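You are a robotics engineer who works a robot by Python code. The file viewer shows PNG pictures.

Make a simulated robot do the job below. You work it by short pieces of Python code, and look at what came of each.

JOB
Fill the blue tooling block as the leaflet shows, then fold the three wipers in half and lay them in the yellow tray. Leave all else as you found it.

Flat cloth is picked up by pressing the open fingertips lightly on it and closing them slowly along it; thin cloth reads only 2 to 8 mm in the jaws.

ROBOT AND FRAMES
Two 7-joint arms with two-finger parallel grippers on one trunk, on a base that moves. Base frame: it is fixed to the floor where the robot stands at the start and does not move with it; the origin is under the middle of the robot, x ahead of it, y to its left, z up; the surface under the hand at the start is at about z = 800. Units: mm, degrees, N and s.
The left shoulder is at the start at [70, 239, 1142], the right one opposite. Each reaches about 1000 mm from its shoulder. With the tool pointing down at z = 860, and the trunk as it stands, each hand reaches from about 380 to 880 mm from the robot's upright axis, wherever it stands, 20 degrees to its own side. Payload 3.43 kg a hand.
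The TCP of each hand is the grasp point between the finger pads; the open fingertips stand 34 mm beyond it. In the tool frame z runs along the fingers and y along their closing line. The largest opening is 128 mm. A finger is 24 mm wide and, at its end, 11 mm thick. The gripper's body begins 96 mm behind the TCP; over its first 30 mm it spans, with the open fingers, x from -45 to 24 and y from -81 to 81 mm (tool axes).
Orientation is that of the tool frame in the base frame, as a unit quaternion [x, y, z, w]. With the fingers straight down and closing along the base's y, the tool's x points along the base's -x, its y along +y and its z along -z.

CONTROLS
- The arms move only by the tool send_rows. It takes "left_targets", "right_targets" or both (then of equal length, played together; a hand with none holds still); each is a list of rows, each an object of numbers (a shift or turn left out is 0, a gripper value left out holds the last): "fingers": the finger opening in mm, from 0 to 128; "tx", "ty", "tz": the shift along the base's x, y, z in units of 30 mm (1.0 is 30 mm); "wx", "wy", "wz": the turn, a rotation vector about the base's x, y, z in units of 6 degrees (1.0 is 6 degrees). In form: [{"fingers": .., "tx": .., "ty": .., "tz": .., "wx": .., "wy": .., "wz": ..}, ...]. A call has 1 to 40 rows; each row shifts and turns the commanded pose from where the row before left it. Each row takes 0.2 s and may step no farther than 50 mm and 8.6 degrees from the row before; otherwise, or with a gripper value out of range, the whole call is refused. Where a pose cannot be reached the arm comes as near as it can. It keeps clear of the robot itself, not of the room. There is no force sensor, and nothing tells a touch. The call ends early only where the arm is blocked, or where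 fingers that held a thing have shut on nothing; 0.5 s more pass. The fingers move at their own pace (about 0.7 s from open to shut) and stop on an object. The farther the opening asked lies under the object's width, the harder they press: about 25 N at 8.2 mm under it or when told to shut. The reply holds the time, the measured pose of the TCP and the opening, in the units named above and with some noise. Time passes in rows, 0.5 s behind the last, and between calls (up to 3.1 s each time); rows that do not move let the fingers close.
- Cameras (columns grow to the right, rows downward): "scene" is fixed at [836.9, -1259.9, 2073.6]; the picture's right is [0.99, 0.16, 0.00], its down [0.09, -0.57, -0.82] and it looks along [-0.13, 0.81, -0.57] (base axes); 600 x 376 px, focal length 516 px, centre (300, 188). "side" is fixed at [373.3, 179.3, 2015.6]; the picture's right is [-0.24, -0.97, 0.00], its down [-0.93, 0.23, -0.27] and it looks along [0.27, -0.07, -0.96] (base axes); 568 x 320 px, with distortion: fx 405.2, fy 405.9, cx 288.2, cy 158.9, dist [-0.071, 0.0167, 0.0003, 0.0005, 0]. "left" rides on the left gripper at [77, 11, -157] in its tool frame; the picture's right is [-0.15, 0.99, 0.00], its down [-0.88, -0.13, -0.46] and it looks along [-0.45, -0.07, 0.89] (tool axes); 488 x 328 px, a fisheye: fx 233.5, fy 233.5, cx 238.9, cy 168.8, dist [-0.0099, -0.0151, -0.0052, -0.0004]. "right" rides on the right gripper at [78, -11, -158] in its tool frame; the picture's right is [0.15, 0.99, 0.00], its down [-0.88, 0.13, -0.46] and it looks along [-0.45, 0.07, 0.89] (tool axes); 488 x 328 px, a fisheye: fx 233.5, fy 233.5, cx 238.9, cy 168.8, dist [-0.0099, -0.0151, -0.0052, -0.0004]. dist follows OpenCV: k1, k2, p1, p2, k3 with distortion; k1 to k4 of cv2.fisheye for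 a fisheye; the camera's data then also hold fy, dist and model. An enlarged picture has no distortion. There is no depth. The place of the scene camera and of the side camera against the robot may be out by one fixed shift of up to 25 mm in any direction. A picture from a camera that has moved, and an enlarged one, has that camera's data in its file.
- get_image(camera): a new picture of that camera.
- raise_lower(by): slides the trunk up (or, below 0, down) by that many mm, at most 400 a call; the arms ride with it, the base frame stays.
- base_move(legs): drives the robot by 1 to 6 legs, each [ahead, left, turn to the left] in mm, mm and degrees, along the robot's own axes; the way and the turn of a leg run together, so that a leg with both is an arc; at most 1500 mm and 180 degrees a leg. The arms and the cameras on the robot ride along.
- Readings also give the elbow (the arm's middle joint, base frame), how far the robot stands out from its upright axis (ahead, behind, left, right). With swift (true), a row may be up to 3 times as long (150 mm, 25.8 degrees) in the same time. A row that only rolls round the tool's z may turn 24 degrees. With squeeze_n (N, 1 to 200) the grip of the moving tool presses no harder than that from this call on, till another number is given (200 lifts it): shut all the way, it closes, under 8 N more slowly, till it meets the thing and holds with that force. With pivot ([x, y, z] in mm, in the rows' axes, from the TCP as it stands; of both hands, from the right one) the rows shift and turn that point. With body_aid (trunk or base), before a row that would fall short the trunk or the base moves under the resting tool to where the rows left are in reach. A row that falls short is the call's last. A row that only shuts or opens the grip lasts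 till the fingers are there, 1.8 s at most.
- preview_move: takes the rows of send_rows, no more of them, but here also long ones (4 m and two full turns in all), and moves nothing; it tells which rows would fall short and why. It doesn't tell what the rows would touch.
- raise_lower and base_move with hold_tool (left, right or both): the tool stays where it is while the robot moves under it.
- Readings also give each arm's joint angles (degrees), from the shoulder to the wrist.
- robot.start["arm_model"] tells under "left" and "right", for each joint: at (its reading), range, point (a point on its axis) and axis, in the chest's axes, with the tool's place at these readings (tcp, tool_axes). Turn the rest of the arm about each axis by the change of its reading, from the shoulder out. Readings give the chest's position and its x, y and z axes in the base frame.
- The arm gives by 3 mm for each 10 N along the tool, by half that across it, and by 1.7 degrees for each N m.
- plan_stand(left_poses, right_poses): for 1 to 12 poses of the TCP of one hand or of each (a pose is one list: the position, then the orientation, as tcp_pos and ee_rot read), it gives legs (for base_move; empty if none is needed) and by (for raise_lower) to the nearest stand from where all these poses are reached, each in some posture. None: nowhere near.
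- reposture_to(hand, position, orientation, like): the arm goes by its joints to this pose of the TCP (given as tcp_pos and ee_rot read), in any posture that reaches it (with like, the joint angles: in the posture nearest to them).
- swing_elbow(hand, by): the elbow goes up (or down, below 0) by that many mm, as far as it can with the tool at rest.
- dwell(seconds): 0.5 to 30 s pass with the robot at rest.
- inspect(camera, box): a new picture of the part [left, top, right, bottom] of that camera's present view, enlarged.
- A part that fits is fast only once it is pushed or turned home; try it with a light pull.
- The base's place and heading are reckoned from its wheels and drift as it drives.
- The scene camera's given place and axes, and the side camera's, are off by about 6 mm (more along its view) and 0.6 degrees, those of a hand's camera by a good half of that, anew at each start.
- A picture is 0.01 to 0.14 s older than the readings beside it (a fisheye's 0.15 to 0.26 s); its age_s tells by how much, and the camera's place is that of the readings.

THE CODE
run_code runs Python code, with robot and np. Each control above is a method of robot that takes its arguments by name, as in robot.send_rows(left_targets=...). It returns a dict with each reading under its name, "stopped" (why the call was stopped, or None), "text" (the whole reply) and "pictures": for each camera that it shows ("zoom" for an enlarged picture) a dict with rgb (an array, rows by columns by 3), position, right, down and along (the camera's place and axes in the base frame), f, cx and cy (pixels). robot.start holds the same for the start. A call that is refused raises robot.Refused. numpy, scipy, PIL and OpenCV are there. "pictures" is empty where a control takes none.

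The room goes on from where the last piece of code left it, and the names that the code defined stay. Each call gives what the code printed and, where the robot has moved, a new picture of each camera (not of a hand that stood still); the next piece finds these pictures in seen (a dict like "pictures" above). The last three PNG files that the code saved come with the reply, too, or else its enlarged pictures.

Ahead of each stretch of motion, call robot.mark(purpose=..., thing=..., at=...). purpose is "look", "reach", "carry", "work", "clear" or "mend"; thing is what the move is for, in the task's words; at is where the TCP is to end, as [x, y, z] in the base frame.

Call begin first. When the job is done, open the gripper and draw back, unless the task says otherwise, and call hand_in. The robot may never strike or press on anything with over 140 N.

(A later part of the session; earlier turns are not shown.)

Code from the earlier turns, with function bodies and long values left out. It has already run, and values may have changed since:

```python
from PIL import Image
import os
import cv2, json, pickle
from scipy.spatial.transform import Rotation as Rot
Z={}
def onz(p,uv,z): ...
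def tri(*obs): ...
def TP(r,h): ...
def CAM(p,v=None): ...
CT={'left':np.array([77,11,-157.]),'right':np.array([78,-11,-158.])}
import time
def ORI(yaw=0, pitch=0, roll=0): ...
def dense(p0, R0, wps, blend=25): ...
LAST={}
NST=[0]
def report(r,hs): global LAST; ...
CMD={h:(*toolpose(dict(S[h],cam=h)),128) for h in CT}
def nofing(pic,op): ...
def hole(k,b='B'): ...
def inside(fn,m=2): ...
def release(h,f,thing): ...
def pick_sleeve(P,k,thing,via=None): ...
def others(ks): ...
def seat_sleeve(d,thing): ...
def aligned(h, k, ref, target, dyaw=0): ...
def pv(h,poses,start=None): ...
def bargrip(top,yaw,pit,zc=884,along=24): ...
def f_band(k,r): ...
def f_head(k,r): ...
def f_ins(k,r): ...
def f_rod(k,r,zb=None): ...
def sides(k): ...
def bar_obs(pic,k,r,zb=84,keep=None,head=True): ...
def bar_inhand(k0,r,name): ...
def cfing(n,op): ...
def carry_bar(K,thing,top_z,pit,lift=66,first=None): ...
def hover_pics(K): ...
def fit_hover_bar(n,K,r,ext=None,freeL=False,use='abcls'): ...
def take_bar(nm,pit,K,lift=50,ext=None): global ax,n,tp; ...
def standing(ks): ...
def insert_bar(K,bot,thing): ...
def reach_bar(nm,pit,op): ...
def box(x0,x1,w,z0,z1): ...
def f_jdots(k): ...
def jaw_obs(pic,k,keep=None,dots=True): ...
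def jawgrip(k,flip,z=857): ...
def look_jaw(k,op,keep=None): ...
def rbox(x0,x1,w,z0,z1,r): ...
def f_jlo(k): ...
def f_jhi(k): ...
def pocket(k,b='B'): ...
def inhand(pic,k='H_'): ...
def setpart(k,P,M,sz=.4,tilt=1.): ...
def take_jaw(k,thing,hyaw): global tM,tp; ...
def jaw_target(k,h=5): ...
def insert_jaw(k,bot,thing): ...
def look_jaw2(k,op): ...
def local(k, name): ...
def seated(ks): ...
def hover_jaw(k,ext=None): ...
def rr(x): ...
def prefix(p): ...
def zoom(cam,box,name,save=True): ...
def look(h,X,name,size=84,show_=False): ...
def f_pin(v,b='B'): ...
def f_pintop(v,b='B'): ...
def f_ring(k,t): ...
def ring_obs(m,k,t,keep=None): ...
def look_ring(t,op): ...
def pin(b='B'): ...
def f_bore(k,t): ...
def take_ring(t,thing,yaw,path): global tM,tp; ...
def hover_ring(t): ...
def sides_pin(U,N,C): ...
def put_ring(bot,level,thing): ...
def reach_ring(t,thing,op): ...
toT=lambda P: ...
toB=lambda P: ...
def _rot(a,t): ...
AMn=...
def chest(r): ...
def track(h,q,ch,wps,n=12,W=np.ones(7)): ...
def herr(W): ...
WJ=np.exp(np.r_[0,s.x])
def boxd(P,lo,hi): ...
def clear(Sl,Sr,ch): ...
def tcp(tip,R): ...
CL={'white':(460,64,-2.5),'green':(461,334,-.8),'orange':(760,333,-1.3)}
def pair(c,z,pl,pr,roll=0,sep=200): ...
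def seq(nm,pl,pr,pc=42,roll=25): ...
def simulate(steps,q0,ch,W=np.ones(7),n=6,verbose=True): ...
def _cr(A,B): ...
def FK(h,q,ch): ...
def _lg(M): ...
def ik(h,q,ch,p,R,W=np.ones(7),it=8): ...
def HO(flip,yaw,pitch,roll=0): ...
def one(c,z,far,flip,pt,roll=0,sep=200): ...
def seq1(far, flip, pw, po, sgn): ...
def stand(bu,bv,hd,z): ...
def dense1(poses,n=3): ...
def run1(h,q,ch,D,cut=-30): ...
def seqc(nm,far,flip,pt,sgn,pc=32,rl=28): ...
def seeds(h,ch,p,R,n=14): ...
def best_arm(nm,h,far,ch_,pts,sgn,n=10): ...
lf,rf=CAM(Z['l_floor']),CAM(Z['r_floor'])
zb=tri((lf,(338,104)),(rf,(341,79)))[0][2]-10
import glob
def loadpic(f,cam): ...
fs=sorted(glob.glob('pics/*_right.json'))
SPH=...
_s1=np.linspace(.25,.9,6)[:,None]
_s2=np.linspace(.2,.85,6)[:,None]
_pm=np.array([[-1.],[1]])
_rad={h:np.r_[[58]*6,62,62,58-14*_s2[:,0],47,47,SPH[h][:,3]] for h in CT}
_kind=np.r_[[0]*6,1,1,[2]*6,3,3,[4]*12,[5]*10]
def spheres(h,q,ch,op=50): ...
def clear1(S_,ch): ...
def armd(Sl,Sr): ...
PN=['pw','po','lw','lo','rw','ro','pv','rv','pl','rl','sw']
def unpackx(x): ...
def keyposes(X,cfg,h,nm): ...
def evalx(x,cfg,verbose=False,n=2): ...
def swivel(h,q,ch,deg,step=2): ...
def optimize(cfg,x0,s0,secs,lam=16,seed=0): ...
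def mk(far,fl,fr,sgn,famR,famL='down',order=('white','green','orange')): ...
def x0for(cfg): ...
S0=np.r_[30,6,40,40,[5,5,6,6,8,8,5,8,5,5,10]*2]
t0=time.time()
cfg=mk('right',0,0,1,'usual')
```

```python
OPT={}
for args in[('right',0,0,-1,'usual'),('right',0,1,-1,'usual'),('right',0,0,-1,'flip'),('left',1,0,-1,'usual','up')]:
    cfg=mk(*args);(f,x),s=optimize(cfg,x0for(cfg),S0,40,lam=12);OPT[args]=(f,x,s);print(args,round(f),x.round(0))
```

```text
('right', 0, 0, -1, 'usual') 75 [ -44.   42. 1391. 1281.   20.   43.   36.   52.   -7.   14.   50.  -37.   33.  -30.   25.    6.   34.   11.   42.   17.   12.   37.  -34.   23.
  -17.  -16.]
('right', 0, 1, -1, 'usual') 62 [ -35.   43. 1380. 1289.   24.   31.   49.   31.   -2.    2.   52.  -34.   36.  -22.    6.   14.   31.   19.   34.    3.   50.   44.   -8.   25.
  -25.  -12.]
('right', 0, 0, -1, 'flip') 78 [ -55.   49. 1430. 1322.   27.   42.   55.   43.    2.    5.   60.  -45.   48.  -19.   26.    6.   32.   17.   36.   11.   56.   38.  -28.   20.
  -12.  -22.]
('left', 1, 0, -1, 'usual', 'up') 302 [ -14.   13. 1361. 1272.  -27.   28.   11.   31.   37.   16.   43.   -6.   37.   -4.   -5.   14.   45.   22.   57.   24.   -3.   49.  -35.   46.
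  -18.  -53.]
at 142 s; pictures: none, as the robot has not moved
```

```python
for args in[('right',0,0,-1,'usual'),('right',0,1,-1,'usual')]:
    cfg=mk(*args);f,x,s=OPT[args];(f,x),s=optimize(cfg,x,np.maximum(s,S0*.35),90,lam=12,seed=1);OPT[args]=(f,x,s);print(args,round(f),x.round(0));evalx(x,cfg,True)
```

```text
('right', 0, 0, -1, 'usual') 62 [ -60.   45. 1376. 1286.   24.   42.   35.   53.    2.    2.   53.  -31.   38.  -31.   20.   12.   33.   13.   42.    5.   -5.   40.  -33.   25.
  -22.  -17.]
w 0 54 [278. 388. 115.  90.  43.] 0 [ -4.  -9. -51. 117.  -9. -98.  -1.] [295. 142. 119. 263. 161.] 0 [  30.   47.  -56.  120. -141.   98.  -75.]
w 1 54 [277. 421.  98. 129.  39.] 0 [ -5.  -6. -51. 110.  -9. -88.   0.] [311. 170.  98. 271. 101.] 0 [  27.   45.  -58.  113. -146.   91.  -77.]
w 2 83 [279. 387. 128.  38.  41.] 0 [ -5.  -8. -55. 129. -13. -97.  -2.] [280. 120. 144. 234. 221.] 0 [  33.   51.  -51.  129. -136.  102.  -72.]
w 3 54 [272. 189. 150. 116.  98.] 0 [ 15. -23. -42.  81.  15. -53.  13.] [103.  26. 224. 345. 167.] 0 [  54.   43.  -72.   83. -159.  102. -111.]
w 4 58 [173. 250. 245. 143.  41.] 0 [ 32. -17. -38.  52.  42. -51.  -6.] [ 65.  71. 185. 281.  73.] 0 [  56.   21.  -66.   39. -151.   79. -117.]
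w 5 59 [185. 239. 239. 143.  86.] 0 [ 26. -15. -39.  68.  35. -52.   2.] [ 87.  52. 189. 301. 120.] 0 [  55.   28.  -68.   59. -155.   88. -110.]
g 0 59 [185. 239. 239. 143.  86.] 0 [ 26. -15. -39.  68.  35. -52.   2.] [ 87.  52. 189. 301. 120.] 0 [  55.   28.  -68.   59. -155.   88. -110.]
g 1 54 [ 46. 387. 366. 203.  80.] 0 [ 21.  18. -42. 112.  28. -90.   5.] [ 60. 144. 138. 241. 161.] 0 [  48.   13.  -58.   78. -146.   98.  -86.]
g 2 54 [ 57. 421. 360. 211.  71.] 0 [ 18.  18. -44. 105.  25. -81.   2.] [ 60. 167. 123. 230. 101.] 0 [  45.   12.  -60.   70. -149.   90.  -88.]
g 3 83 [ 39. 386. 379. 184.  81.] 0 [ 19.  21. -39. 124.  27. -88.   6.] [ 72. 118. 149. 255. 200.] 0 [  50.   16.  -55.   89. -144.  104.  -83.]
g 4 54 [265. 189. 150. 123.  98.] 0 [ 18. -21. -46.  81.  16. -52.  18.] [103.  24. 227. 347. 167.] 0 [  55.   43.  -73.   83. -159.  102. -111.]
g 5 58 [168. 251. 245. 150.  41.] 0 [ 33. -15. -44.  52.  45. -49.  -3.] [ 65.  70. 186. 282.  73.] 0 [  56.   21.  -67.   39. -150.   79. -117.]
g 6 59 [169. 239. 239. 151.  86.] 0 [ 28. -12. -44.  68.  38. -50.   6.] [ 87.  50. 191. 302. 120.] 0 [  56.   29.  -69.   59. -154.   88. -109.]
o 0 58 [158. 239. 239. 154.  30.] 0 [ 31. -12. -43.  80.  34. -61.  15.] [ 87.  61. 156. 326. 120.] 0 [  60.   33.  -67.   70. -151.   98. -111.]
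o 1 47 [ 55. 220. 372. 194.  78.] 0 [ 44.  -3. -47.  72.  29. -63.   2.] [ 60.  34. 189. 290. 139.] 0 [  66.   14.  -62.   41. -153.   75. -106.]
o 2 47 [ 55. 260. 368. 187.  49.] 0 [ 42.  -4. -48.  65.  28. -55.  -1.] [ 60.  79. 188. 274.  79.] 0 [  64.    9.  -62.   28. -154.   65. -107.]
o 3 47 [ 48. 181. 376. 197.  70.] 0 [ 43.  -1. -45.  84.  26. -62.   4.] [ 48.  28. 205. 300. 185.] 0 [  69.   16.  -66.   51. -159.   85. -103.]
o 4 54 [239. 189. 150. 124.  25.] 0 [ 24. -21. -49.  90.  16. -63.  28.] [103.  40. 196. 367. 167.] 0 [  62.   47.  -72.   91. -155.  109. -114.]
o 5 58 [150. 253. 245. 157.  41.] 0 [ 35. -13. -45.  67.  41. -60.  10.] [ 65.  78. 143. 311.  73.] 0 [  60.   28.  -67.   56. -147.   92. -115.]
o 6 59 [152. 239. 239. 156.  31.] 0 [ 32. -12. -44.  80.  35. -60.  16.] [ 87.  59. 158. 327. 120.] 0 [  61.   33.  -68.   70. -151.   98. -111.]
('right', 0, 1, -1, 'usual') 48 [ -66.   45. 1363. 1275.   20.   33.   34.   32.   -1.   -0.   53.  -24.   34.  -26.   20.   16.   31.   21.   36.    2.   41.   45.   -1.   27.
  -21.  -12.]
w 0 84 [283. 380. 115.  88.  34.] 0 [  -0.  -11.  -52.  117.   -8. -105.   -0.] [276. 135. 114. 248. 150.] 0 [  36.   49.  -64.  122. -142.   98.  111.]
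w 1 84 [281. 412.  96. 123.  29.] 0 [ -2.  -8. -52. 110.  -7. -95.   1.] [290. 161.  95. 262.  90.] 0 [  33.   47.  -67.  115. -148.   92.  110.]
w 2 104 [283. 382. 129.  44.  30.] 0 [  -2.   -8.  -53.  130.   -8. -102.   -0.] [263. 117. 144. 221. 218.] 0 [  40.   49.  -62.  132. -141.  108.  115.]
w 3 54 [277. 184. 146. 115.  90.] 0 [ 17. -23. -46.  83.  10. -56.  15.] [120.  29. 229. 374. 179.] 0 [  46.   58.  -65.  101. -160.   81.   91.]
w 4 77 [183. 228. 242. 144.  55.] 0 [ 34. -19. -40.  52.  36. -57.  -2.] [ 56.  67. 179. 291.  72.] 0 [  57.   24.  -71.   45. -148.   80.   67.]
w 5 58 [192. 230. 234. 143.  97.] 0 [ 28. -15. -40.  70.  31. -56.   5.] [ 92.  44. 190. 311. 116.] 0 [  57.   31.  -73.   64. -155.   88.   75.]
g 0 58 [192. 230. 234. 143.  97.] 0 [ 28. -15. -40.  70.  31. -56.   5.] [ 92.  44. 190. 311. 116.] 0 [  57.   31.  -73.   64. -155.   88.   75.]
g 1 84 [ 46. 379. 366. 205.  74.] 0 [ 24.  16. -43. 111.  29. -96.   5.] [ 60. 135. 140. 249. 150.] 0 [  51.   14.  -63.   80. -146.   98.   99.]
g 2 84 [ 57. 411. 360. 211.  64.] 0 [ 21.  16. -44. 104.  26. -87.   2.] [ 60. 159. 122. 237.  90.] 0 [  48.   13.  -65.   73. -149.   91.   98.]
g 3 103 [ 38. 382. 387. 192.  74.] 0 [ 21.  20. -37. 123.  32. -91.   6.] [ 65. 110. 163. 261. 206.] 0 [  54.   16.  -63.   90. -147.  107.  102.]
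g 4 54 [269. 184. 146. 121.  90.] 0 [ 19. -21. -49.  83.  10. -55.  19.] [120.  29. 227. 374. 179.] 0 [  46.   58.  -64.  101. -160.   81.   91.]
g 5 77 [174. 229. 242. 149.  55.] 0 [ 35. -17. -44.  52.  40. -55.   0.] [ 56.  67. 179. 290.  72.] 0 [  57.   24.  -70.   45. -149.   81.   67.]
g 6 58 [176. 230. 234. 149.  97.] 0 [ 30. -13. -44.  70.  33. -54.   8.] [ 92.  45. 189. 310. 116.] 0 [  57.   31.  -73.   64. -155.   88.   74.]
o 0 58 [165. 230. 233. 153.  29.] 0 [ 33. -14. -43.  80.  31. -66.  15.] [ 92.  60. 158. 333. 116.] 0 [  61.   35.  -71.   74. -152.   98.   72.]
o 1 51 [ 56. 176. 379. 204. 106.] 0 [ 50.  -8. -46.  65.  31. -73.   1.] [ 60.  28. 191. 296. 124.] 0 [  67.   15.  -63.   40. -149.   76.   73.]
o 2 51 [ 56. 215. 373. 195.  80.] 0 [ 48.  -9. -47.  58.  30. -65.  -2.] [ 60.  73. 187. 279.  64.] 0 [  65.   10.  -64.   28. -150.   66.   72.]
o 3 67 [ 56. 132. 397. 218. 136.] 0 [ 55.  -8. -45.  69.  33. -82.   3.] [ 90.  47. 122. 323. 146.] 0 [  53.   36.  -53.   80. -157.   57.  103.]
o 4 54 [230. 184. 146. 127.  23.] 0 [ 28. -20. -53.  91.  12. -66.  30.] [120.  29. 192. 381. 179.] 0 [  53.   61.  -62.  107. -153.   88.   87.]
o 5 77 [148. 231. 242. 161.  55.] 0 [ 39. -14. -47.  66.  39. -65.  12.] [ 56.  75. 144. 319.  72.] 0 [  61.   30.  -70.   59. -146.   92.   67.]
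o 6 58 [147. 230. 234. 160.  33.] 0 [ 35. -12. -47.  80.  33. -64.  18.] [ 92.  58. 160. 334. 116.] 0 [  62.   35.  -72.   74. -151.   97.   73.]
at 142 s; pictures: none, as the robot has not moved
```

```python
def keyposes(X,cfg,h,nm):
    a=X[h];far=cfg['far']==h;fl=cfg['flip'][h];c=CL[nm];o=nm=='orange';pp=a['po' if o else 'pw']
    return [one(c,855,far,fl,pp),one(c,803,far,fl,pp),one(c,940,far,fl,a['lo' if o else 'lw'],a['ro' if o else 'rw']),one((758,35,1),952,far,fl,a['pv'],a['rv']),one((758,132,1),826,far,fl,a['pl'],a['rl']),one((755,150,1),872,far,fl,(a['pl']+a['pv'])/2,a['rl'])]
def evalx(x,cfg,verbose=False,n=2):
    X=unpackx(x);cost=0;q={};evalx.Q=[]
    for nm in cfg['order']:
        ch=stand(cfg.get('bu',25),X['bv'],X['hd'],X['z2'] if nm=='orange' else X['z1']);K={h:keyposes(X,cfg,h,nm) for h in CT}
        if not q:
            for h in CT:
                q[h]=ik(h,cfg['seed'][h],ch,*K[h][0],it=30)[0];q[h]=ik(h,swivel(h,q[h],ch,X[h]['sw'],6),ch,*K[h][0],it=20)[0]
            D={h:dense1(K[h],n) for h in CT}
        else: D={h:dense1([last[h]]+K[h],n) for h in CT}
        last={h:K[h][-1] for h in CT}
        for i in range(len(D['left'])):
            Sp={};row=[]
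            for h in CT:
                q[h],e=ik(h,q[h],ch,*D[h][i]);rg=AMn[h]['rg'];jm=np.minimum(q[h]-rg[:,0],rg[:,1]-q[h]);Sp[h]=spheres(h,q[h],ch);c=clear1(Sp[h],ch)
                cost+=min(e,300)*3*(e>.4)+(np.maximum(np.array([50,40,40,40,25])-c,0)**2).sum()/60+(np.maximum(np.array([5,6,5,3,8,8,8])-jm,0)**2).sum()/5+max(35-q[h][3],0)**2/20+max(25-abs(q[h][5]),0)**2/20
                row+=[c.round(0),round(e),q[h].round(0)]
            evalx.Q.append(dict(q));d=armd(Sp['left'],Sp['right']);cost+=max(48-d,0)**2/100
            if verbose and i%n==0: print(nm[0],i//n,round(d),*row)
    for h in CT:
        a=X[h];cost+=max(abs(a['pw'])-12,0)**2/25+max(abs(a['po'])-20,0)**2/30+((a['pl']-a['pw'])**2+(a['pl']-a['po'])**2)/80+((a['pv']-a['pl'])**2+(a['lw']-a['pw'])**2+(a['lo']-a['po'])**2)/150+(a['rw']**2+a['ro']**2+a['rv']**2)/600+max(24-cfg['sgn']*a['rl'],0)**2/20+max(abs(a['rl'])-35,0)**2/10
    cost+=abs(X['z1']-X['z2'])/25+abs(X['z1']-1342)/15
    return cost
for args in[('right',0,1,-1,'usual')]:
    cfg=mk(*args);f,x,s=OPT[args];x=x.copy();x[2]=1342
    (f,x),s=optimize(cfg,x,S0*.4,220,lam=14,seed=2);OPT[args]=(f,x,s);print(args,round(f),unpackx(x.round(0)));evalx(x,cfg,True)
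```

```text
('right', 0, 1, -1, 'usual') 57 {'bv': np.float64(-102.0), 'hd': np.float64(48.0), 'z1': np.float64(1352.0), 'z2': np.float64(1260.0), 'left': {'pw': np.float64(19.0), 'po': np.float64(30.0), 'lw': np.float64(32.0), 'lo': np.float64(27.0), 'rw': np.float64(-1.0), 'ro': np.float64(7.0), 'pv': np.float64(53.0), 'rv': np.float64(-18.0), 'pl': np.float64(32.0), 'rl': np.float64(-24.0), 'sw': np.float64(37.0)}, 'right': {'pw': np.float64(16.0), 'po': np.float64(31.0), 'lw': np.float64(21.0), 'lo': np.float64(33.0), 'rw': np.float64(7.0), 'ro': np.float64(49.0), 'pv': np.float64(46.0), 'rv': np.float64(2.0), 'pl': np.float64(28.0), 'rl': np.float64(-29.0), 'sw': np.float64(-12.0)}}
w 0 80 [235. 379. 112. 107.  26.] 0 [  13.   -2.  -61.  118.    8. -108.   15.] [253. 128. 112. 246. 145.] 0 [  37.   47.  -64.  122. -142.  101.  115.]
w 1 80 [234. 402.  96. 131.  20.] 0 [ 11.   1. -62. 113.   7. -99.  14.] [266. 153.  95. 257.  93.] 0 [  34.   45.  -66.  116. -146.   95.  114.]
w 2 103 [228. 377. 130.  66.  24.] 0 [  13.   -0.  -60.  133.    7. -107.   16.] [239. 111. 142. 208. 211.] 0 [  40.   50.  -61.  135. -142.  107.  120.]
w 3 46 [282. 175. 150. 125.  80.] 0 [ 21. -20. -51.  87.  10. -60.  17.] [123.  24. 236. 370. 184.] 0 [  46.   59.  -64.  104. -160.   84.   95.]
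w 4 61 [197. 207. 233. 150.  76.] 0 [ 37. -18. -44.  56.  38. -62.   0.] [ 60.  59. 184. 289.  72.] 0 [  59.   22.  -73.   42. -150.   88.   66.]
w 5 51 [192. 222. 240. 153.  99.] 0 [ 32. -13. -43.  71.  34. -59.   4.] [ 96.  43. 192. 301. 106.] 0 [  60.   26.  -76.   57. -155.   94.   72.]
g 0 51 [192. 222. 240. 153.  99.] 0 [ 32. -13. -43.  71.  34. -59.   4.] [ 96.  43. 192. 301. 106.] 0 [  60.   26.  -76.   57. -155.   94.   72.]
g 1 80 [ 54. 378. 365. 223.  83.] 0 [ 29.  18. -45. 108.  35. -95.   4.] [ 60. 133. 136. 247. 145.] 0 [  51.   13.  -62.   77. -147.   99.   99.]
g 2 80 [ 57. 404. 360. 225.  72.] 0 [ 26.  18. -47. 102.  32. -88.   2.] [ 60. 154. 119. 237.  93.] 0 [  49.   11.  -63.   71. -149.   93.   99.]
g 3 101 [ 43. 376. 389. 216.  86.] 0 [ 27.  22. -39. 120.  39. -91.   6.] [ 78. 104. 149. 263. 194.] 0 [  53.   17.  -60.   92. -148.  105.  105.]
g 4 46 [268. 175. 150. 130.  81.] 0 [ 23. -18. -53.  87.  11. -60.  20.] [123.  26. 230. 368. 184.] 0 [  45.   58.  -62.  104. -161.   84.   94.]
g 5 60 [191. 208. 233. 155.  76.] 0 [ 38. -17. -47.  56.  40. -61.   2.] [ 60.  61. 181. 288.  72.] 0 [  58.   22.  -71.   42. -151.   88.   65.]
g 6 50 [182. 222. 240. 158. 102.] 0 [ 33. -12. -46.  71.  36. -58.   7.] [ 96.  46. 188. 300. 106.] 0 [  59.   26.  -74.   57. -156.   94.   71.]
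o 0 48 [167. 222. 240. 164.  28.] 0 [ 37. -12. -45.  81.  35. -69.  14.] [ 96.  63. 158. 325. 107.] 0 [  64.   30.  -72.   68. -154.  104.   69.]
o 1 44 [ 56. 165. 378. 216. 118.] 0 [ 55.  -9. -48.  59.  36. -74.  -3.] [ 60.  31. 182. 297. 119.] 0 [  68.   14.  -62.   39. -151.   77.   74.]
o 2 44 [ 56. 200. 365. 207.  88.] 0 [ 52. -10. -49.  54.  35. -68.  -5.] [ 60.  71. 176. 284.  67.] 0 [  66.   11.  -62.   30. -152.   69.   73.]
o 3 74 [ 72. 115. 388. 234. 158.] 0 [ 61. -10. -50.  65.  34. -85.   2.] [ 79.  54. 114. 323. 123.] 0 [  49.   37.  -47.   83. -156.   52.  105.]
o 4 46 [224. 175. 150. 140.  21.] 0 [ 33. -18. -57.  94.  14. -71.  30.] [123.  26. 188. 375. 184.] 0 [  51.   61.  -58.  110. -154.   92.   89.]
o 5 55 [161. 210. 233. 171.  57.] 0 [ 43. -14. -50.  68.  42. -70.  13.] [ 60.  75. 145. 316.  72.] 0 [  62.   28.  -69.   57. -149.  100.   65.]
o 6 48 [149. 222. 240. 171.  33.] 0 [ 39. -10. -49.  81.  37. -67.  17.] [ 96.  64. 156. 324. 106.] 0 [  64.   30.  -72.   68. -154.  104.   69.]
at 142 s; pictures: none, as the robot has not moved
```

```python
cfg=mk('right',0,1,-1,'usual');XO=OPT[('right',0,1,-1,'usual')][1].copy();XO[0]=-100;XO[2]=1342;evalx(XO,cfg);QH=evalx.Q[0];XX=unpackx(XO);print(QH)
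chN=stand(25,-100,48,1342);ch0=chest(LAST);q0={h:np.array(LAST[h+'_joint angles']) for h in CT}
def go_q(h,q,ch,p,R,n=6):
    p0,R0=FK(h,q,ch)[:2];Q=[]
    for pp,RR in dense1([(p0,R0),(np.array(p,float),R)],n)[1:]: q,e=ik(h,q,ch,pp,RR);Q.append(q)
    return q,e,Q
def torobot(p,R,c_from,c_to): M=c_to[1]@c_from[1].T;return c_to[0]+M@(np.array(p)-c_from[0]),M@R
qr1=go_q('right',q0['right'],ch0,(470,-330,1040),ORI(-130,-10),10)[0];Sr=spheres('right',qr1,ch0);print(qr1)
def rep_cost(x,verbose=False):
    qs,e1,Qs=go_q('left',q0['left'],ch0,x[:3],ORI(x[3],x[4]))
    pe,Re=torobot(x[5:8],ORI(x[8],x[9]),ch0,chN);qe,e2,Qe=go_q('left',QH['left'],chN,pe,Re)
    c=(e1+e2)*3;a,b=FK('left',qs,ch0)[0],FK('left',qe,ch0)[0];dev=0;low=0;cm=np.full(6,1e9)
    for s in np.linspace(0,1,11):
        q=qs+(qe-qs)*s;t=FK('left',q,ch0)[0];w=np.clip((t-a)@(b-a)/((b-a)@(b-a)+1e-6),0,1);dev=max(dev,np.linalg.norm(t-a-w*(b-a)));low=max(low,min(a[2],b[2])-t[2])
        Sl=spheres('left',q,ch0);cl=np.r_[clear1(Sl,ch0),armd(Sl,Sr)];cm=np.minimum(cm,cl)
    cN=clear1(spheres('left',qe,chN),chN);rg=AMn['left']['rg'];jm=min(np.minimum(q-rg[:,0],rg[:,1]-q).min() for q in Qs+Qe)
    c+=max(dev-130,0)**2/50+max(low-15,0)**2/20+(np.maximum(np.array([90,70,70,50,80,70])-cm,0)**2).sum()/50+(np.maximum(np.array([80,70,0,50,60])-cN,0)**2).sum()/50+max(4-jm,0)**2
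    c+=(np.linalg.norm(x[:3]-FK('left',q0['left'],ch0)[0])+np.linalg.norm(a-b)+np.linalg.norm(pe-FK('left',QH['left'],chN)[0]))/40+(abs(x[3])+abs(x[4])+abs(x[8]+41)+abs(x[9]-19))/15
    if verbose: print('qs',qs.round(0),'qe',qe.round(0),'dev',dev,'low',low,cm.round(0),cN.round(0),jm,e1,e2);rep_cost.q=(qs,qe)
    return c
_ev=evalx
def optf(f,x0,s0,secs,seed=0):
    global evalx
    evalx=lambda x,c: f(x)
    try: return optimize(None,x0,s0,secs,lam=14,seed=seed)[0]
    finally: evalx=_ev
for sd_ in range(2):
    f,xr=optf(rep_cost,[560,30,1240,-30,35,520,20,1080,-41,45],[30,30,30,12,12,30,30,30,12,12],30,sd_);print(round(f),xr.round(0));rep_cost(xr,True)
```

```text
{'left': array([  13.91,   -2.2 ,  -61.14,  119.34,    8.08, -109.41,   15.52]), 'right': array([  37.45,   47.02,  -63.67,  123.43, -140.88,  102.37,  114.97])}
[  66.69   69.57  -74.7   128.76 -101.8    79.91    8.25]
36 [ 551. -117. 1279.  -76.   46.  601. -215. 1106.  -63.   99.]
qs [  93.   23.  -78.  112.  -95.   56. -163.] qe [ 34.   9. -57.  96.  46.  -7. -12.] dev 131.58818424769396 low 2.2737367544323206e-13 [ 96.  74.  70. 201.  78.  70.] [ 79. 121. 298. 201.  79.] 9.249214331277045 0.12271296845718996 0.031177522258611576
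39 [ 479. -107. 1480.  -84.   54.  556. -162. 1167.  -41.   65.]
qs [ 104.   23.  -61.  109.  -75.   64. -168.] qe [ 31.  -7. -44. 124.   6. -86.  15.] dev 132.01615878392468 low 0 [ 89. 106. 165. 152.  79.  75.] [163. 156. 338. 152.  80.] 3.9862925535911984 0.11070264496771581 0.021001900659909818
at 142 s; pictures: none, as the robot has not moved
```

```python
def clearL(S_,ch):
    c=clear1(S_,ch);P=toT(S_[:,:3]);r_=S_[:,3]
    # shelf slab and leaning leaflet instead of the coarse box
    n_=np.array([-.80,0,.60]);dl=(P-[712,0,1232])@n_;t=np.clip((P-[712,0,1232])@np.array([.6,0,.8]),0,380);Q=np.array([712,0,1232])+t[:,None]*np.array([.6,0,.8]);Q[:,1]=np.clip(P[:,1],-94,386)
    c[1]=min((boxd(P,np.array([697,-94,1217]),np.array([925,386,1235]))-r_).min(),(np.linalg.norm(P-Q,axis=1)-r_).min());return c
def rep_cost(x,verbose=False):
    qs,e1,Qs=go_q('left',q0['left'],ch0,x[:3],ORI(x[3],x[4]))
    pe,Re=torobot(x[5:8],ORI(x[8],x[9]),ch0,chN);qe,e2,Qe=go_q('left',QH['left'],chN,pe,Re)
    c=(e1+e2)*3;a,b=FK('left',qs,ch0)[0],FK('left',qe,ch0)[0];dev=0;low=0;cm=np.full(6,1e9);path=[]
    for s in np.linspace(0,1,11):
        q=qs+(qe-qs)*s;t=FK('left',q,ch0)[0];w=np.clip((t-a)@(b-a)/((b-a)@(b-a)+1e-6),0,1);dev=max(dev,np.linalg.norm(t-a-w*(b-a)));low=max(low,min(a[2],b[2])-t[2]);path.append(t)
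        Sl=spheres('left',q,ch0);cm=np.minimum(cm,np.r_[clearL(Sl,ch0),armd(Sl,Sr)])
    cN=clear1(spheres('left',qe,chN),chN);rg=AMn['left']['rg'];jm=min(np.minimum(q-rg[:,0],rg[:,1]-q).min() for q in Qs+Qe)
    c+=max(dev-170,0)**2/20+max(low-15,0)**2/20+(np.maximum(np.array([80,80,70,50,70,80])-cm,0)**2).sum()/50+(np.maximum(np.array([80,70,0,50,60])-cN,0)**2).sum()/50+max(6-jm,0)**2
    c+=(np.linalg.norm(x[:3]-FK('left',q0['left'],ch0)[0])+np.linalg.norm(np.diff(path,axis=0),axis=1).sum()+np.linalg.norm(pe-FK('left',QH['left'],chN)[0]))/30+(abs(x[3])+abs(x[4])+abs(x[8]+41)+abs(x[9]-19))/12
    if verbose: print('qs',qs.round(0),'qe',qe.round(0),'dev',round(dev),'low',round(low),cm.round(0),cN.round(0),round(jm),np.array(path).round(0)[::2].tolist());rep_cost.q=(qs,qe)
    return c
REP=[]
for sd_,x0 in enumerate([[560,30,1240,-30,35,520,20,1080,-41,45],[520,0,1320,-50,45,560,-80,1150,-41,65],[540,60,1273,-20,20,560,-60,1150,-30,80]]):
    f,xr=optf(rep_cost,x0,[25,25,25,10,10,25,25,25,10,10],35,sd_);print(round(f),xr.round(0));rep_cost(xr,True);REP.append((f,xr))
```

```text
45 [ 515.   69. 1322.    0.   -3.  545. -101. 1217.  -65.  144.]
qs [ 113.   25.  -88.  103.  -63.   98. -100.] qe [ 30.  12. -57.  96.  28.  42.   8.] dev 170 low 0 [ 80.  79.  71. 188.  65. 122.] [ 78. 202. 332. 209.  66.] 11 [[515.0, 69.0, 1322.0], [434.0, -17.0, 1271.0], [383.0, -78.0, 1286.0], [397.0, -108.0, 1318.0], [467.0, -113.0, 1306.0], [545.0, -101.0, 1217.0]]
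46 [ 582.   96. 1370.   -0.    0.  555. -142. 1199.  -62.  119.]
qs [ 116.   25.  -88.   90.  -66.  103. -112.] qe [ 29.  14. -54. 108.  35.   7.  -1.] dev 170 low 0 [ 83.  79. 104. 201.  63.  79.] [ 76. 159. 333. 201.  63.] 12 [[582.0, 96.0, 1370.0], [494.0, -34.0, 1299.0], [433.0, -114.0, 1319.0], [453.0, -144.0, 1352.0], [521.0, -144.0, 1316.0], [555.0, -142.0, 1199.0]]
44 [ 554.   73. 1308.   -0.   -0.  519. -138. 1190.  -67.  134.]
qs [ 112.   25.  -89.   99.  -69.   97. -104.] qe [ 30.  14. -62. 101.  31.  32.   4.] dev 153 low 0 [ 84.  80.  69. 195.  64.  79.] [ 76. 187. 296. 208.  64.] 12 [[554.0, 73.0, 1308.0], [459.0, -24.0, 1245.0], [394.0, -92.0, 1259.0], [400.0, -128.0, 1292.0], [460.0, -139.0, 1279.0], [519.0, -138.0, 1190.0]]
at 142 s; pictures: none, as the robot has not moved
```

```python
def rc2(x):
    c=rep_cost(x);pe,Re=torobot(x[5:8],ORI(x[8],x[9]),ch0,chN);qe=go_q('left',QH['left'],chN,pe,Re)[0];return c+max(qe[5]+18,0)**2/5
best=None
for sd_,x0 in enumerate([[554,73,1308,0,0,580,-150,1130,-60,95],[560,20,1330,-30,25,580,-150,1130,-55,90]]):
    f,xr=optf(rc2,x0,[20,20,20,10,10,20,20,20,8,8],45,sd_);print(round(f),xr.round(0));rep_cost(xr,True)
    if best is None or f<best[0]: best=(f,xr)
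XR=best[1];rep_cost(XR,True);qs,qe=rep_cost.q
```

```text
50 [ 485.   42. 1280.   23.  -40.  530. -141. 1141.  -66.   99.]
qs [102.  26. -89.  92. -40.  94. -87.] qe [ 26.  17. -50. 116.  49. -18. -13.] dev 170 low 0 [ 80.  77.  91. 192.  58.  79.] [ 74. 185. 319. 192.  58.] 14 [[485.0, 42.0, 1280.0], [430.0, -68.0, 1300.0], [442.0, -123.0, 1348.0], [505.0, -139.0, 1344.0], [555.0, -140.0, 1262.0], [530.0, -141.0, 1141.0]]
54 [ 644.  -65. 1318.  -55.   46.  557. -178. 1114.  -67.   96.]
qs [  99.   25.  -80.  105. -100.   60. -150.] qe [ 29.  13. -53. 108.  51. -18. -16.] dev 170 low 0 [ 79.  77.  70. 202.  63.  79.] [ 78. 158. 304. 202.  64.] 16 [[644.0, -65.0, 1318.0], [525.0, -149.0, 1290.0], [485.0, -179.0, 1331.0], [533.0, -175.0, 1334.0], [585.0, -168.0, 1246.0], [557.0, -178.0, 1114.0]]
qs [102.  26. -89.  92. -40.  94. -87.] qe [ 26.  17. -50. 116.  49. -18. -13.] dev 170 low 0 [ 80.  77.  91. 192.  58.  79.] [ 74. 185. 319. 192.  58.] 14 [[485.0, 42.0, 1280.0], [430.0, -68.0, 1300.0], [442.0, -123.0, 1348.0], [505.0, -139.0, 1344.0], [555.0, -140.0, 1262.0], [530.0, -141.0, 1141.0]]
at 142 s; pictures: none, as the robot has not moved
```

```python
def allclear(q,ch):
    Sp={h:spheres(h,q[h],ch) for h in CT};return np.r_[clearL(Sp['left'],ch),clearL(Sp['right'],ch),armd(Sp['left'],Sp['right'])]
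def simpath(q,ch,W,n=8,W_=np.ones(7),label=''):
    q=dict(q);D={h:dense1([FK(h,q[h],ch)[:2]]+W[h],n) for h in W};cm=np.full(11,1e9);em=0;jm={h:np.full(7,999.) for h in CT}
    for i in range(1,len(next(iter(D.values())))):
        for h in W:
            q[h],e=ik(h,q[h],ch,np.array(D[h][i][0],float),D[h][i][1],W_);em=max(em,e);rg=AMn[h]['rg'];jm[h]=np.minimum(jm[h],np.minimum(q[h]-rg[:,0],rg[:,1]-q[h]))
        cm=np.minimum(cm,allclear(q,ch))
    print(label,'L',cm[:5].round(0),'R',cm[5:10].round(0),'arms',round(cm[10]),'err',round(em,1),'jm',round(jm['left'].min()),round(jm['right'].min()),'q',q['left'].round(0),q['right'].round(0));return q
A=lambda *a: np.array(a,float)
pr=CMD['right'][0]
W1={'left':[(A(545,115,1277),ORI(9,-16)),(XR[:3],ORI(XR[3],XR[4]))],'right':[(A(pr[0],pr[1],985),ORI(-72)),(A(420,-345,1030),ORI(-170))]}
q1=simpath(q0,ch0,W1,label='pre')
cm=np.full(11,1e9)
for s in np.linspace(0,1,21): cm=np.minimum(cm,allclear({'left':q1['left']+(qe-q1['left'])*s,'right':q1['right']},ch0))
print('repost',cm.round(0));q2={'left':qe,'right':q1['right']}
cm=np.full(11,1e9)
for s in np.linspace(0,1,21):
    th=np.radians(55.2*s);d=np.array([-11.7,-105.5])*s*(np.sinc(th/2/np.pi));c,sn=np.cos(th/2),np.sin(th/2)
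    chs=(np.r_[1+c*d[0]-sn*d[1],-1.2+sn*d[0]+c*d[1],1342],Rot.from_euler('z',th).as_matrix());cm=np.minimum(cm,allclear(q2,chs))
print('base',cm.round(0),toT(chs[0]))
Kw={h:keyposes(XX,cfg,h,'white') for h in CT}
for h in CT: print(h,toT(FK(h,q2[h],chN)[0]),toT(Kw[h][0][0]))
def lifted(P,dz): return (P[0]+[0,0,dz],P[1])
q3=simpath(q2,chN,{'left':[one((470,130,-2.5),1000,0,0,50),Kw['left'][0]],'right':[one((470,20,-2.5),960,1,1,16),Kw['right'][0]]},label='approach');print(QH)
```

```text
pre L [ 16.  96. 326. 302. 455.] R [445. 315. -13. 196. 173.] arms 247 err 0.3 jm 15 7 q [102.  26. -89.  92. -39.  94. -87.] [  66.   69.  -75.  133. -102.   90.   53.]
repost [ 80.  74.  91. 192.  58. 445. 352.  94. 273. 300. 109.]
base [ 43. 121.  93. 192.  58. 209.  72.  70. 273. 302. 113.] [  25.49 -100.39 1342.  ]
left [ 481.2   196.83 1143.28] [349.05  68.84 887.68]
right [ 559.26  -21.43 1031.67] [550.25  60.06 888.12]
approach L [109. 208. 112.  65.  10.] R [203.  73. 112. 231. 145.] arms 80 err 0.3 jm 2 8 q [  10.   -4.  -58.  119.    5. -110.   10.] [  52.   50.  -82.  123. -136.   94.  124.]
{'left': array([  13.91,   -2.2 ,  -61.14,  119.34,    8.08, -109.41,   15.52]), 'right': array([  37.45,   47.02,  -63.67,  123.43, -140.88,  102.37,  114.97])}
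at 142 s; pictures: none, as the robot has not moved
```

```python
def plan2(W,v=40,w=8.,blend=25,acc=20.,start=None):
    st=start or CMD;D={h:dense(st[h][0],st[h][1],W[h],blend) for h in W};s=D[next(iter(W))][0];k=D[next(iter(W))][1];ds=0;dt=0
    for h in W:
        X,Q=D[h][2],D[h][3](s);vs=np.array([(x[3] if len(x)>3 and x[3] else v) for x in W[h]],float)[k][1:]
        dl=np.linalg.norm(np.diff(X,axis=0),axis=1);da=np.degrees((Q[1:]*Q[:-1].inv()).magnitude())
        ds=np.maximum(ds,np.maximum(np.maximum(dl,da*v/w),1e-9));dt=np.maximum(dt,np.maximum(np.maximum(dl/vs,da/w),1e-12))
    vm=np.minimum(ds/dt,v);u=np.r_[0,np.minimum(vm[1:],vm[:-1]),0]
    for i in range(1,len(u)): u[i]=min(u[i],np.sqrt(u[i-1]**2+2*acc*ds[i-1]))
    for i in range(len(u)-2,-1,-1): u[i]=min(u[i],np.sqrt(u[i+1]**2+2*acc*ds[i]))
    T=np.r_[0,np.cumsum(2*ds/np.maximum(u[1:]+u[:-1],1e-9))];N=max(1,int(np.ceil(T[-1])));si=np.interp(np.linspace(0,T[-1],N+1),T,s);si[-1]=s[-1]
    rows={};end={};poses={}
    for h in W:
        X=D[h][2];Xi=np.c_[[np.interp(si,s,X[:,j]) for j in range(3)]].T;Qi=D[h][3](si);fs=[st[h][2]]
        for x in W[h]: fs.append(fs[-1] if len(x)<3 or x[2] is None else x[2])
        rows[h]=[];fl=fs[0]
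        for i in range(N):
            row=dict(zip(['tx','ty','tz','wx','wy','wz'],map(float,np.r_[(Xi[i+1]-Xi[i])/30,np.degrees((Qi[i+1]*Qi[i].inv()).as_rotvec())/6])))
            ft=fs[min(int(np.ceil(si[i+1]-1e-9)),len(W[h]))]
            if ft!=fl: row['fingers']=float(ft);fl=ft
            rows[h].append(row)
        end[h]=(Xi[-1],Qi[-1].as_matrix(),fs[-1]);poses[h]=[(Xi[i],Qi[i].as_matrix()) for i in range(1,N+1)]
    return rows,end,poses
def check2(W,**kw):
    rows,end,poses=plan2(W,**kw);q={h:np.array(LAST[h+'_joint angles']) for h in CT};N=len(next(iter(rows.values())))
    for Wt in(np.ones(7),WJ): qq=simpath(q,chest(LAST),poses,1,Wt,f'{N} rows')
    t=robot.preview_move(**{h+'_targets':rows[h][:40] for h in rows})['text'];print(t);return 'every row is in reach' in t
def go2(W,purpose=None,thing=None,send={},**kw):
    rows,end,_=plan2(W,**kw);N=len(next(iter(rows.values())))
    if purpose: robot.mark(purpose=purpose,thing=thing,at=[round(float(a),1) for a in end['right' if 'right' in end else 'left'][0]])
    for i in range(0,N,40):
        r=robot.send_rows(**{h+'_targets':rows[h][i:i+40] for h in rows},**send)
        if r['stopped']: break
    CMD.update(end);report(r,list(W))
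    if r['stopped']:
        for h in W: CMD[h]=(*TP(r,h),end[h][2])
        raise RuntimeError('stopped')
    return r
CMD['left']=(*TP(LAST,'left'),128)
W={'left':[(A(545,115,1277),ORI(9,-16),50),(XR[:3],ORI(XR[3],XR[4]))],'right':[(A(pr[0],pr[1],992),None,None,30),(A(420,-345,1030),ORI(-170))]}
if check2(W,blend=18): go2(W,'clear','blue tooling block',blend=18)
look('scene',hole(0)+[-30,-10,40],'t1',130,True)
```

```text
18 rows L [ 17.  90. 326. 302. 455.] R [445. 314. -13. 196. 169.] arms 246 err 0.3 jm 15 7 q [102.  26. -89.  92. -39.  94. -87.] [  66.   69.  -76.  133. -102.   89.   53.]
18 rows L [ 17.  90. 326. 302. 454.] R [445. 314. -13. 196. 169.] arms 246 err 0.3 jm 14 7 q [101.  26. -88.  92. -40.  95. -86.] [  68.   70.  -78.  133. -102.   89.   53.]
every row is in reach
left t 147.3 tcp [ 483.9   41.7 1280.5] err [-1.56  0.19  0.96] [ 0.24 -0.29  0.13] w 49.6 q [101.8, 26.1, -88.4, 93.3, -39.8, 94.1, -85.6] elb [460.0, 399.0, 1424.0] chest [5.0, -1.4, 1341.2]  
right t 147.3 tcp [ 419.  -344.4 1030. ] err [-1.   0.6  0. ] [0.1  0.12 0.1 ] w 50.0 q [65.7, 69.7, -75.4, 134.2, -101.7, 89.8, 53.4] elb [236.0, -630.0, 1276.0] chest [5.0, -1.4, 1341.2]
at 147 s; pictures: scene, right, left, side, t1.png
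```

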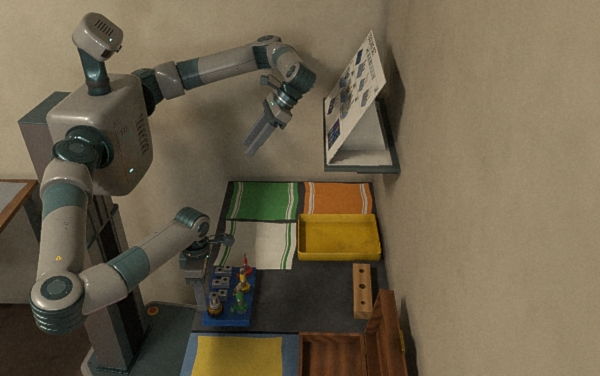

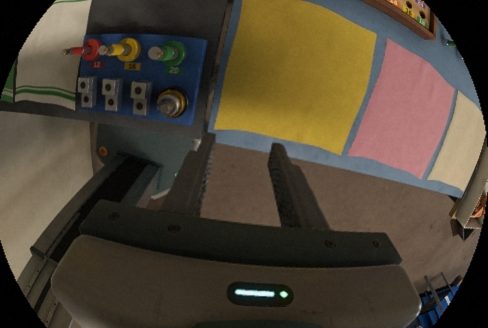

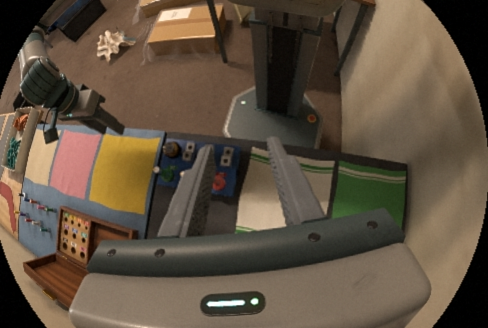

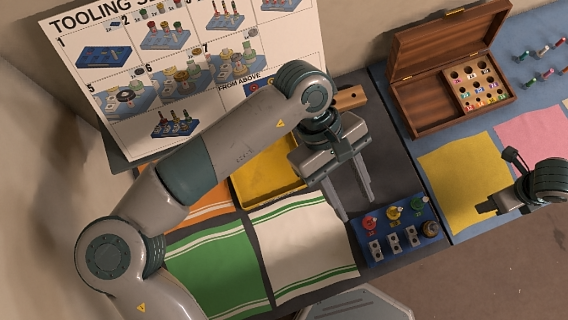

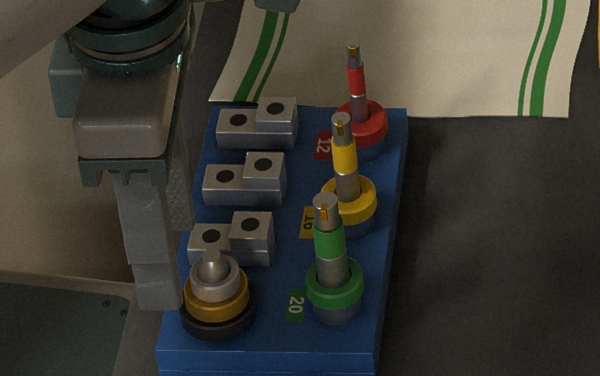

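```python
pe,Re=FK('left',qe,chest(LAST))[:2]
robot.mark(purpose='reach',thing='white wiper',at=[float(a) for a in pe.round(1)])
r=robot.reposture_to(hand='left',position=[float(a) for a in pe],orientation=[float(a) for a in Rot.from_matrix(Re).as_quat()],like=[float(a) for a in qe])
CMD['left']=(pe,Re,50);report(r,['left','right']);print(qe.round(1))
```

```text
Traceback (most recent call last):
  File "code84", line 4, in <module>
    r=robot.reposture_to(hand='left',position=[float(a) for a in pe],orientation=[float(a) for a in Rot.from_matrix(Re).as_quat()],like=[float(a) for a in qe])
Refused: it found no way there; nothing moved
at 147 s; pictures: scene, side
```

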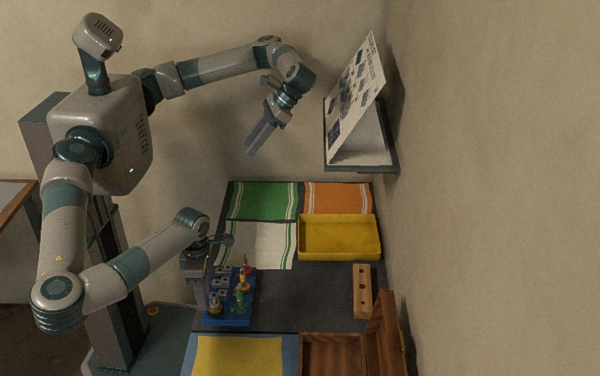

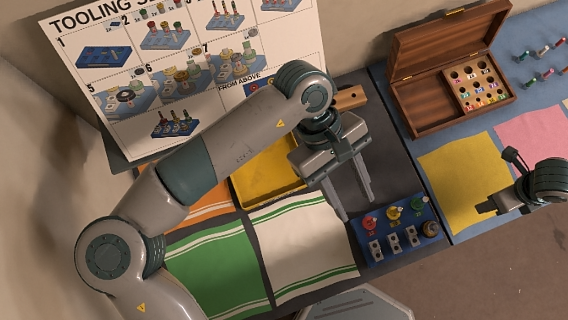

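```python
def repost(h,q,thing):
    pe,Re=FK(h,q,chest(LAST))[:2]
    robot.mark(purpose='reach',thing=thing,at=[float(a) for a in pe.round(1)])
    r=robot.reposture_to(hand=h,position=[float(a) for a in pe],orientation=[float(a) for a in Rot.from_matrix(Re).as_quat()],like=[float(a) for a in q])
    CMD[h]=(pe,Re,CMD[h][2]);report(r,[h]);print('wanted',q.round(1));return r
qs=np.array(LAST['left_joint angles'])
for s in(.6,.5,.4):
    try: repost('left',qs+(qe-qs)*s,'white wiper');print('done',s);break
    except robot.Refused as e: print(s,e)
```

```text
0.6 it found no way there; nothing moved
0.5 it found no way there; nothing moved
0.4 it found no way there; nothing moved
at 147 s; pictures: scene, side
```

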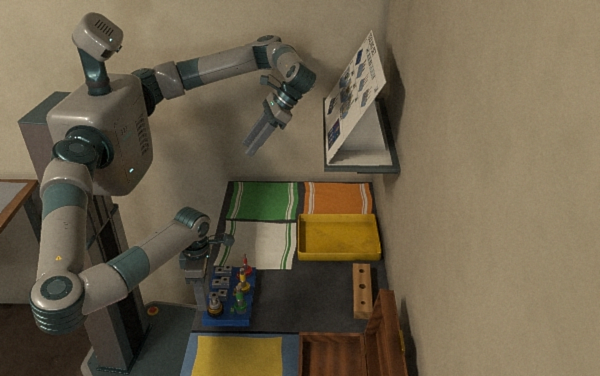

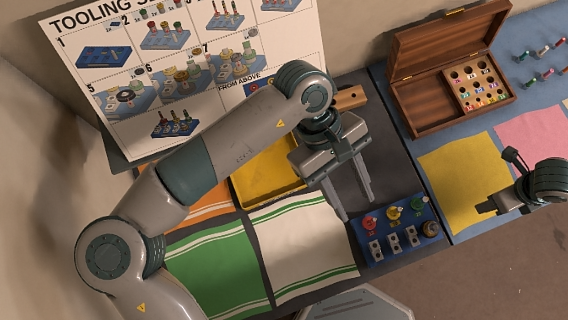

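```python
ch0=chest(LAST);q0={h:np.array(LAST[h+'_joint angles']) for h in CT}
def jpath(h,qa,qb,ch,n=8): return [FK(h,qa+(qb-qa)*s,ch)[:2] for s in np.linspace(0,1,n+1)[1:]]
def tr(h,q,ch,poses,W_=np.ones(7),n=2):
    Q=[];em=0
    for p,R in dense1([FK(h,q,ch)[:2]]+poses,n)[1:]: q,e=ik(h,q,ch,p,R,W_);Q.append(q);em=max(em,e)
    return q,em,Q
Sr=spheres('right',q0['right'],ch0)
readyL=torobot(*one((500,110,-2.5),975,0,0,38),chN,ch0)
print(readyL[0])
def chain(x,W_=np.ones(7),verbose=False):
    qm=x[:7];P=jpath('left',q0['left'],qm,ch0);q1,e1,Q1=tr('left',q0['left'],ch0,P,W_)
    Q2=[];q=q1
    for i in range(6): q=swivel('left',q,ch0,x[7]/6,6);Q2.append(q)
    e2=np.linalg.norm(FK('left',q,ch0)[0]-P[-1][0]);q2=q
    q3,e3,Q3=tr('left',q,ch0,[readyL],W_,6);q4,e4,Q4=tr('left',q3,chN,[Kw['left'][0]],W_,4)
    cm=np.full(6,1e9)
    for q in Q1[::2]+Q2+Q3[:4]: Sl=spheres('left',q,ch0);cm=np.minimum(cm,np.r_[clearL(Sl,ch0),armd(Sl,Sr)])
    rg=AMn['left']['rg'];jm=min(np.minimum(q-rg[:,0],rg[:,1]-q).min() for q in Q1+Q2+Q3)
    L_=np.linalg.norm(np.diff([FK('left',q0['left'],ch0)[0]]+[p for p,_ in P]+[readyL[0]],axis=0),axis=1).sum()
    c=(e1+e2+e3+e4)*2+np.sum((q4-QH['left'])**2)/8+(np.maximum(np.array([70,70,50,50,25,80])-cm,0)**2).sum()/50+max(6-jm,0)**2+L_/60+max(35+max(q[5] for q in Q2),0)**2/10+np.abs(np.diff(Q1,axis=0)).max()**2/40
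    if verbose: print([q.round(0) for q in(q1,q2,q3,q4)],cm.round(0),round(jm),round(L_),round(e1,1),round(e3,1),'elbow dz',FK('left',q2,ch0)[2][3][2]-FK('left',q1,ch0)[2][3][2],'tcp',np.array([p for p,_ in P]).round(0).tolist(),np.array(Q1)[:,4:6].round(0).tolist())
    return c
f,XC=optf(lambda x:chain(x)+chain(x,WJ)*.5,[85,20,-90,120,10,-50,-50,-60],[6,5,6,5,10,6,10,8],100);print(f,XC.round(0));chain(XC,verbose=True);chain(XC,WJ,True)
```

```text
[ 400.48 -119.98  999.76]
19.67393136607946 [ 58.  26. -92. 120.  30. -29.  24. -39.]
[array([ 51.,  26., -83., 120.,  38., -33.,  12.]), array([ 22.,  13., -47., 120.,  50., -61., -25.]), array([  17.,   -1.,  -53.,  133.,   10., -105.,   12.]), array([  13.,   -3.,  -60.,  119.,    7., -110.,   14.])] [ 68.  82.  51. 113.  24.  79.] 10 524 0.1 0.1 elbow dz -135.21761918572236 tcp [[452.0, -21.0, 1272.0], [438.0, -73.0, 1272.0], [440.0, -115.0, 1273.0], [456.0, -146.0, 1261.0], [476.0, -165.0, 1228.0], [488.0, -172.0, 1173.0], [481.0, -168.0, 1099.0], [447.0, -151.0, 1019.0]] [[-35.0, 87.0], [-31.0, 79.0], [-26.0, 72.0], [-22.0, 63.0], [-17.0, 56.0], [-12.0, 48.0], [-7.0, 41.0], [-1.0, 33.0], [4.0, 25.0], [10.0, 17.0], [16.0, 10.0], [22.0, 2.0], [27.0, -7.0], [32.0, -15.0], [35.0, -25.0], [38.0, -33.0]]
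[array([ 58.,  26., -91., 120.,  30., -29.,  24.]), array([ 27.,  17., -53., 120.,  50., -55., -20.]), array([  21.,    1.,  -56.,  133.,   12., -104.,   17.]), array([  16.,   -1.,  -63.,  119.,   10., -109.,   19.])] [ 68.  82.  51. 120.  33.  79.] 11 524 0.1 0.1 elbow dz -150.91842290214356 tcp [[452.0, -21.0, 1272.0], [438.0, -73.0, 1272.0], [440.0, -115.0, 1273.0], [456.0, -146.0, 1261.0], [476.0, -165.0, 1228.0], [488.0, -172.0, 1173.0], [481.0, -168.0, 1099.0], [447.0, -151.0, 1019.0]] [[-35.0, 87.0], [-31.0, 79.0], [-26.0, 72.0], [-22.0, 63.0], [-18.0, 56.0], [-13.0, 48.0], [-9.0, 41.0], [-4.0, 33.0], [0.0, 25.0], [5.0, 17.0], [9.0, 10.0], [14.0, 2.0], [18.0, -6.0], [22.0, -14.0], [26.0, -22.0], [30.0, -29.0]]
at 147 s; pictures: none, as the robot has not moved
```

```python
P=jpath('left',q0['left'],XC[:7],ch0);off=CMD['left'][0]-FK('left',q0['left'],ch0)[0];print(off)
CMD['left']=(*TP(LAST,'left'),50);off=CMD['left'][0]-FK('left',q0['left'],ch0)[0]
W={'left':[(p+off,R) for p,R in P]}
if check2(W,blend=30,w=7.5): go2(W,'reach','white wiper',blend=30,w=7.5)
```

```text
[ 6.25 -0.2  -3.52]
33 rows L [ 68.  75.  64. 215. 171.] R [449. 354.  95. 269. 302.] arms 79 err 0.1 jm 21 999 q [ 52.  26. -84. 119.  38. -32.  12.] [  66.   70.  -75.  134. -102.   90.   53.]
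33 rows L [ 68.  74.  64. 216. 171.] R [449. 354.  95. 269. 302.] arms 79 err 0.1 jm 21 999 q [ 58.  26. -92. 119.  30. -28.  24.] [  66.   70.  -75.  134. -102.   90.   53.]
every row is in reach
left t 154.2 tcp [ 451.3 -150.6 1016.3] err [-0.69  0.45  0.2 ] [ 0.05 -0.27 -0.  ] w 49.6 q [51.0, 26.1, -83.6, 120.2, 37.2, -32.9, 11.8] elb [383.0, 399.0, 1094.0] chest [4.4, -1.6, 1341.7]
at 154 s; pictures: scene, left, side
```

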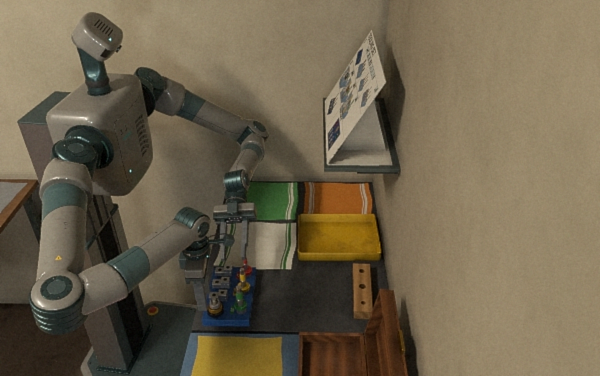

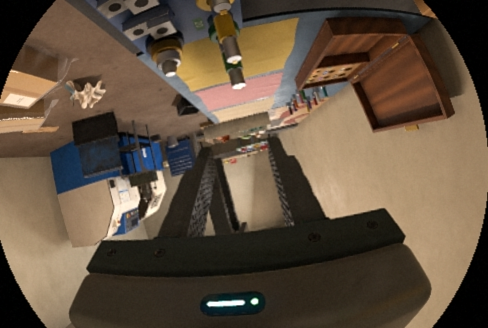

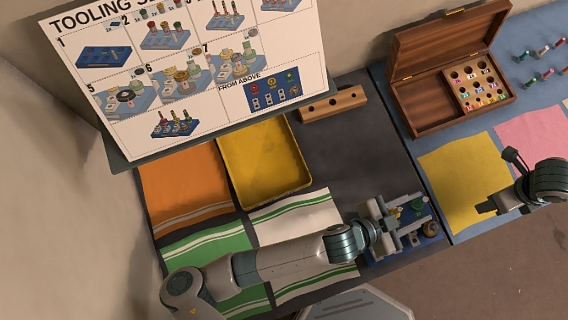

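```python
ch0=chest(LAST);q0={h:np.array(LAST[h+'_joint angles']) for h in CT}
ql=swivel('left',q0['left'],ch0,-39);dz=FK('left',ql,ch0)[2][3][2]-FK('left',q0['left'],ch0)[2][3][2];print(ql.round(0),dz)
q2={'left':ql,'right':q0['right']};cm=np.full(11,1e9)
for s in np.linspace(0,1,21):
    th=np.radians(55.2*s);d=np.array([-11.7,-105.5])*s*(np.sinc(th/2/np.pi));c,sn=np.cos(th/2),np.sin(th/2)
    chs=(np.r_[4+c*d[0]-sn*d[1],-1.2+sn*d[0]+c*d[1],1342],Rot.from_euler('z',th).as_matrix());cm=np.minimum(cm,allclear(q2,chs))
print('base',cm.round(0))
assert cm.min()>25
robot.mark(purpose='reach',thing='white wiper',at=[float(a) for a in CMD['left'][0].round(1)])
r=robot.swing_elbow(hand='left',by=float(round(dz)));report(r,['left'])
assert np.abs(np.array(r['left_joint angles'])-ql).max()<8
pN=torobot(*CMD['right'][:2],ch0,chN)[0]
robot.mark(purpose='reach',thing='white wiper',at=[float(a) for a in pN.round(1)])
r=robot.base_move(legs=[[-11.7,-105.5,55.2]]);LAST=r;NST[0]+=1;print(r['text'])
for h in CT: CMD[h]=(*TP(r,h),CMD[h][2])
```

```text
[ 22.  14. -48. 120.  50. -60. -25.] -134.57356238284865
base [ 73. 230.  67. 170.  43. 206.  73.  72. 270. 304. 112.]
left t 156.1 tcp [ 451.7 -150.4 1016.2] err [-0.29  0.65  0.1 ] [ 0.23 -0.17 -0.15] w 49.6 q [23.2, 14.2, -48.7, 120.0, 50.5, -58.8, -24.2] elb [256.0, 321.0, 964.0] chest [3.9, -1.8, 1342.2]  
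time_s: 159.0
left_tcp_pos: [417.6, 193.7, 1016.1]
left_ee_rot: [0.222, 0.813, -0.085, 0.532]
left_gripper_width: 49.6
left_joint angles: [23.2, 14.2, -48.7, 120.1, 50.4, -58.7, -24.1]
left_elbow: [-82.0, 298.0, 964.0]
right_tcp_pos: [559.6, 57.4, 1029.7]
right_ee_rot: [0.84, 0.543, -0.002, 0.0]
right_gripper_width: 50.0
right_joint angles: [65.7, 69.5, -75.5, 134.0, -101.8, 89.8, 53.4]
right_elbow: [692.0, -254.0, 1276.0]
trunk travel left (down, up): [-823.0, 117.0]
robot x, y, heading: [38.2, -95.8, 55.3]
stands out: [520.0, 300.0, 400.0, 710.0]
chest position: [42.8, -92.2, 1342.2]
chest axes: [[0.5639, 0.8258, -0.0032], [-0.8258, 0.564, 0.0016], [0.0031, 0.0018, 1.0]]
at 159 s; pictures: scene, right, left, side
```

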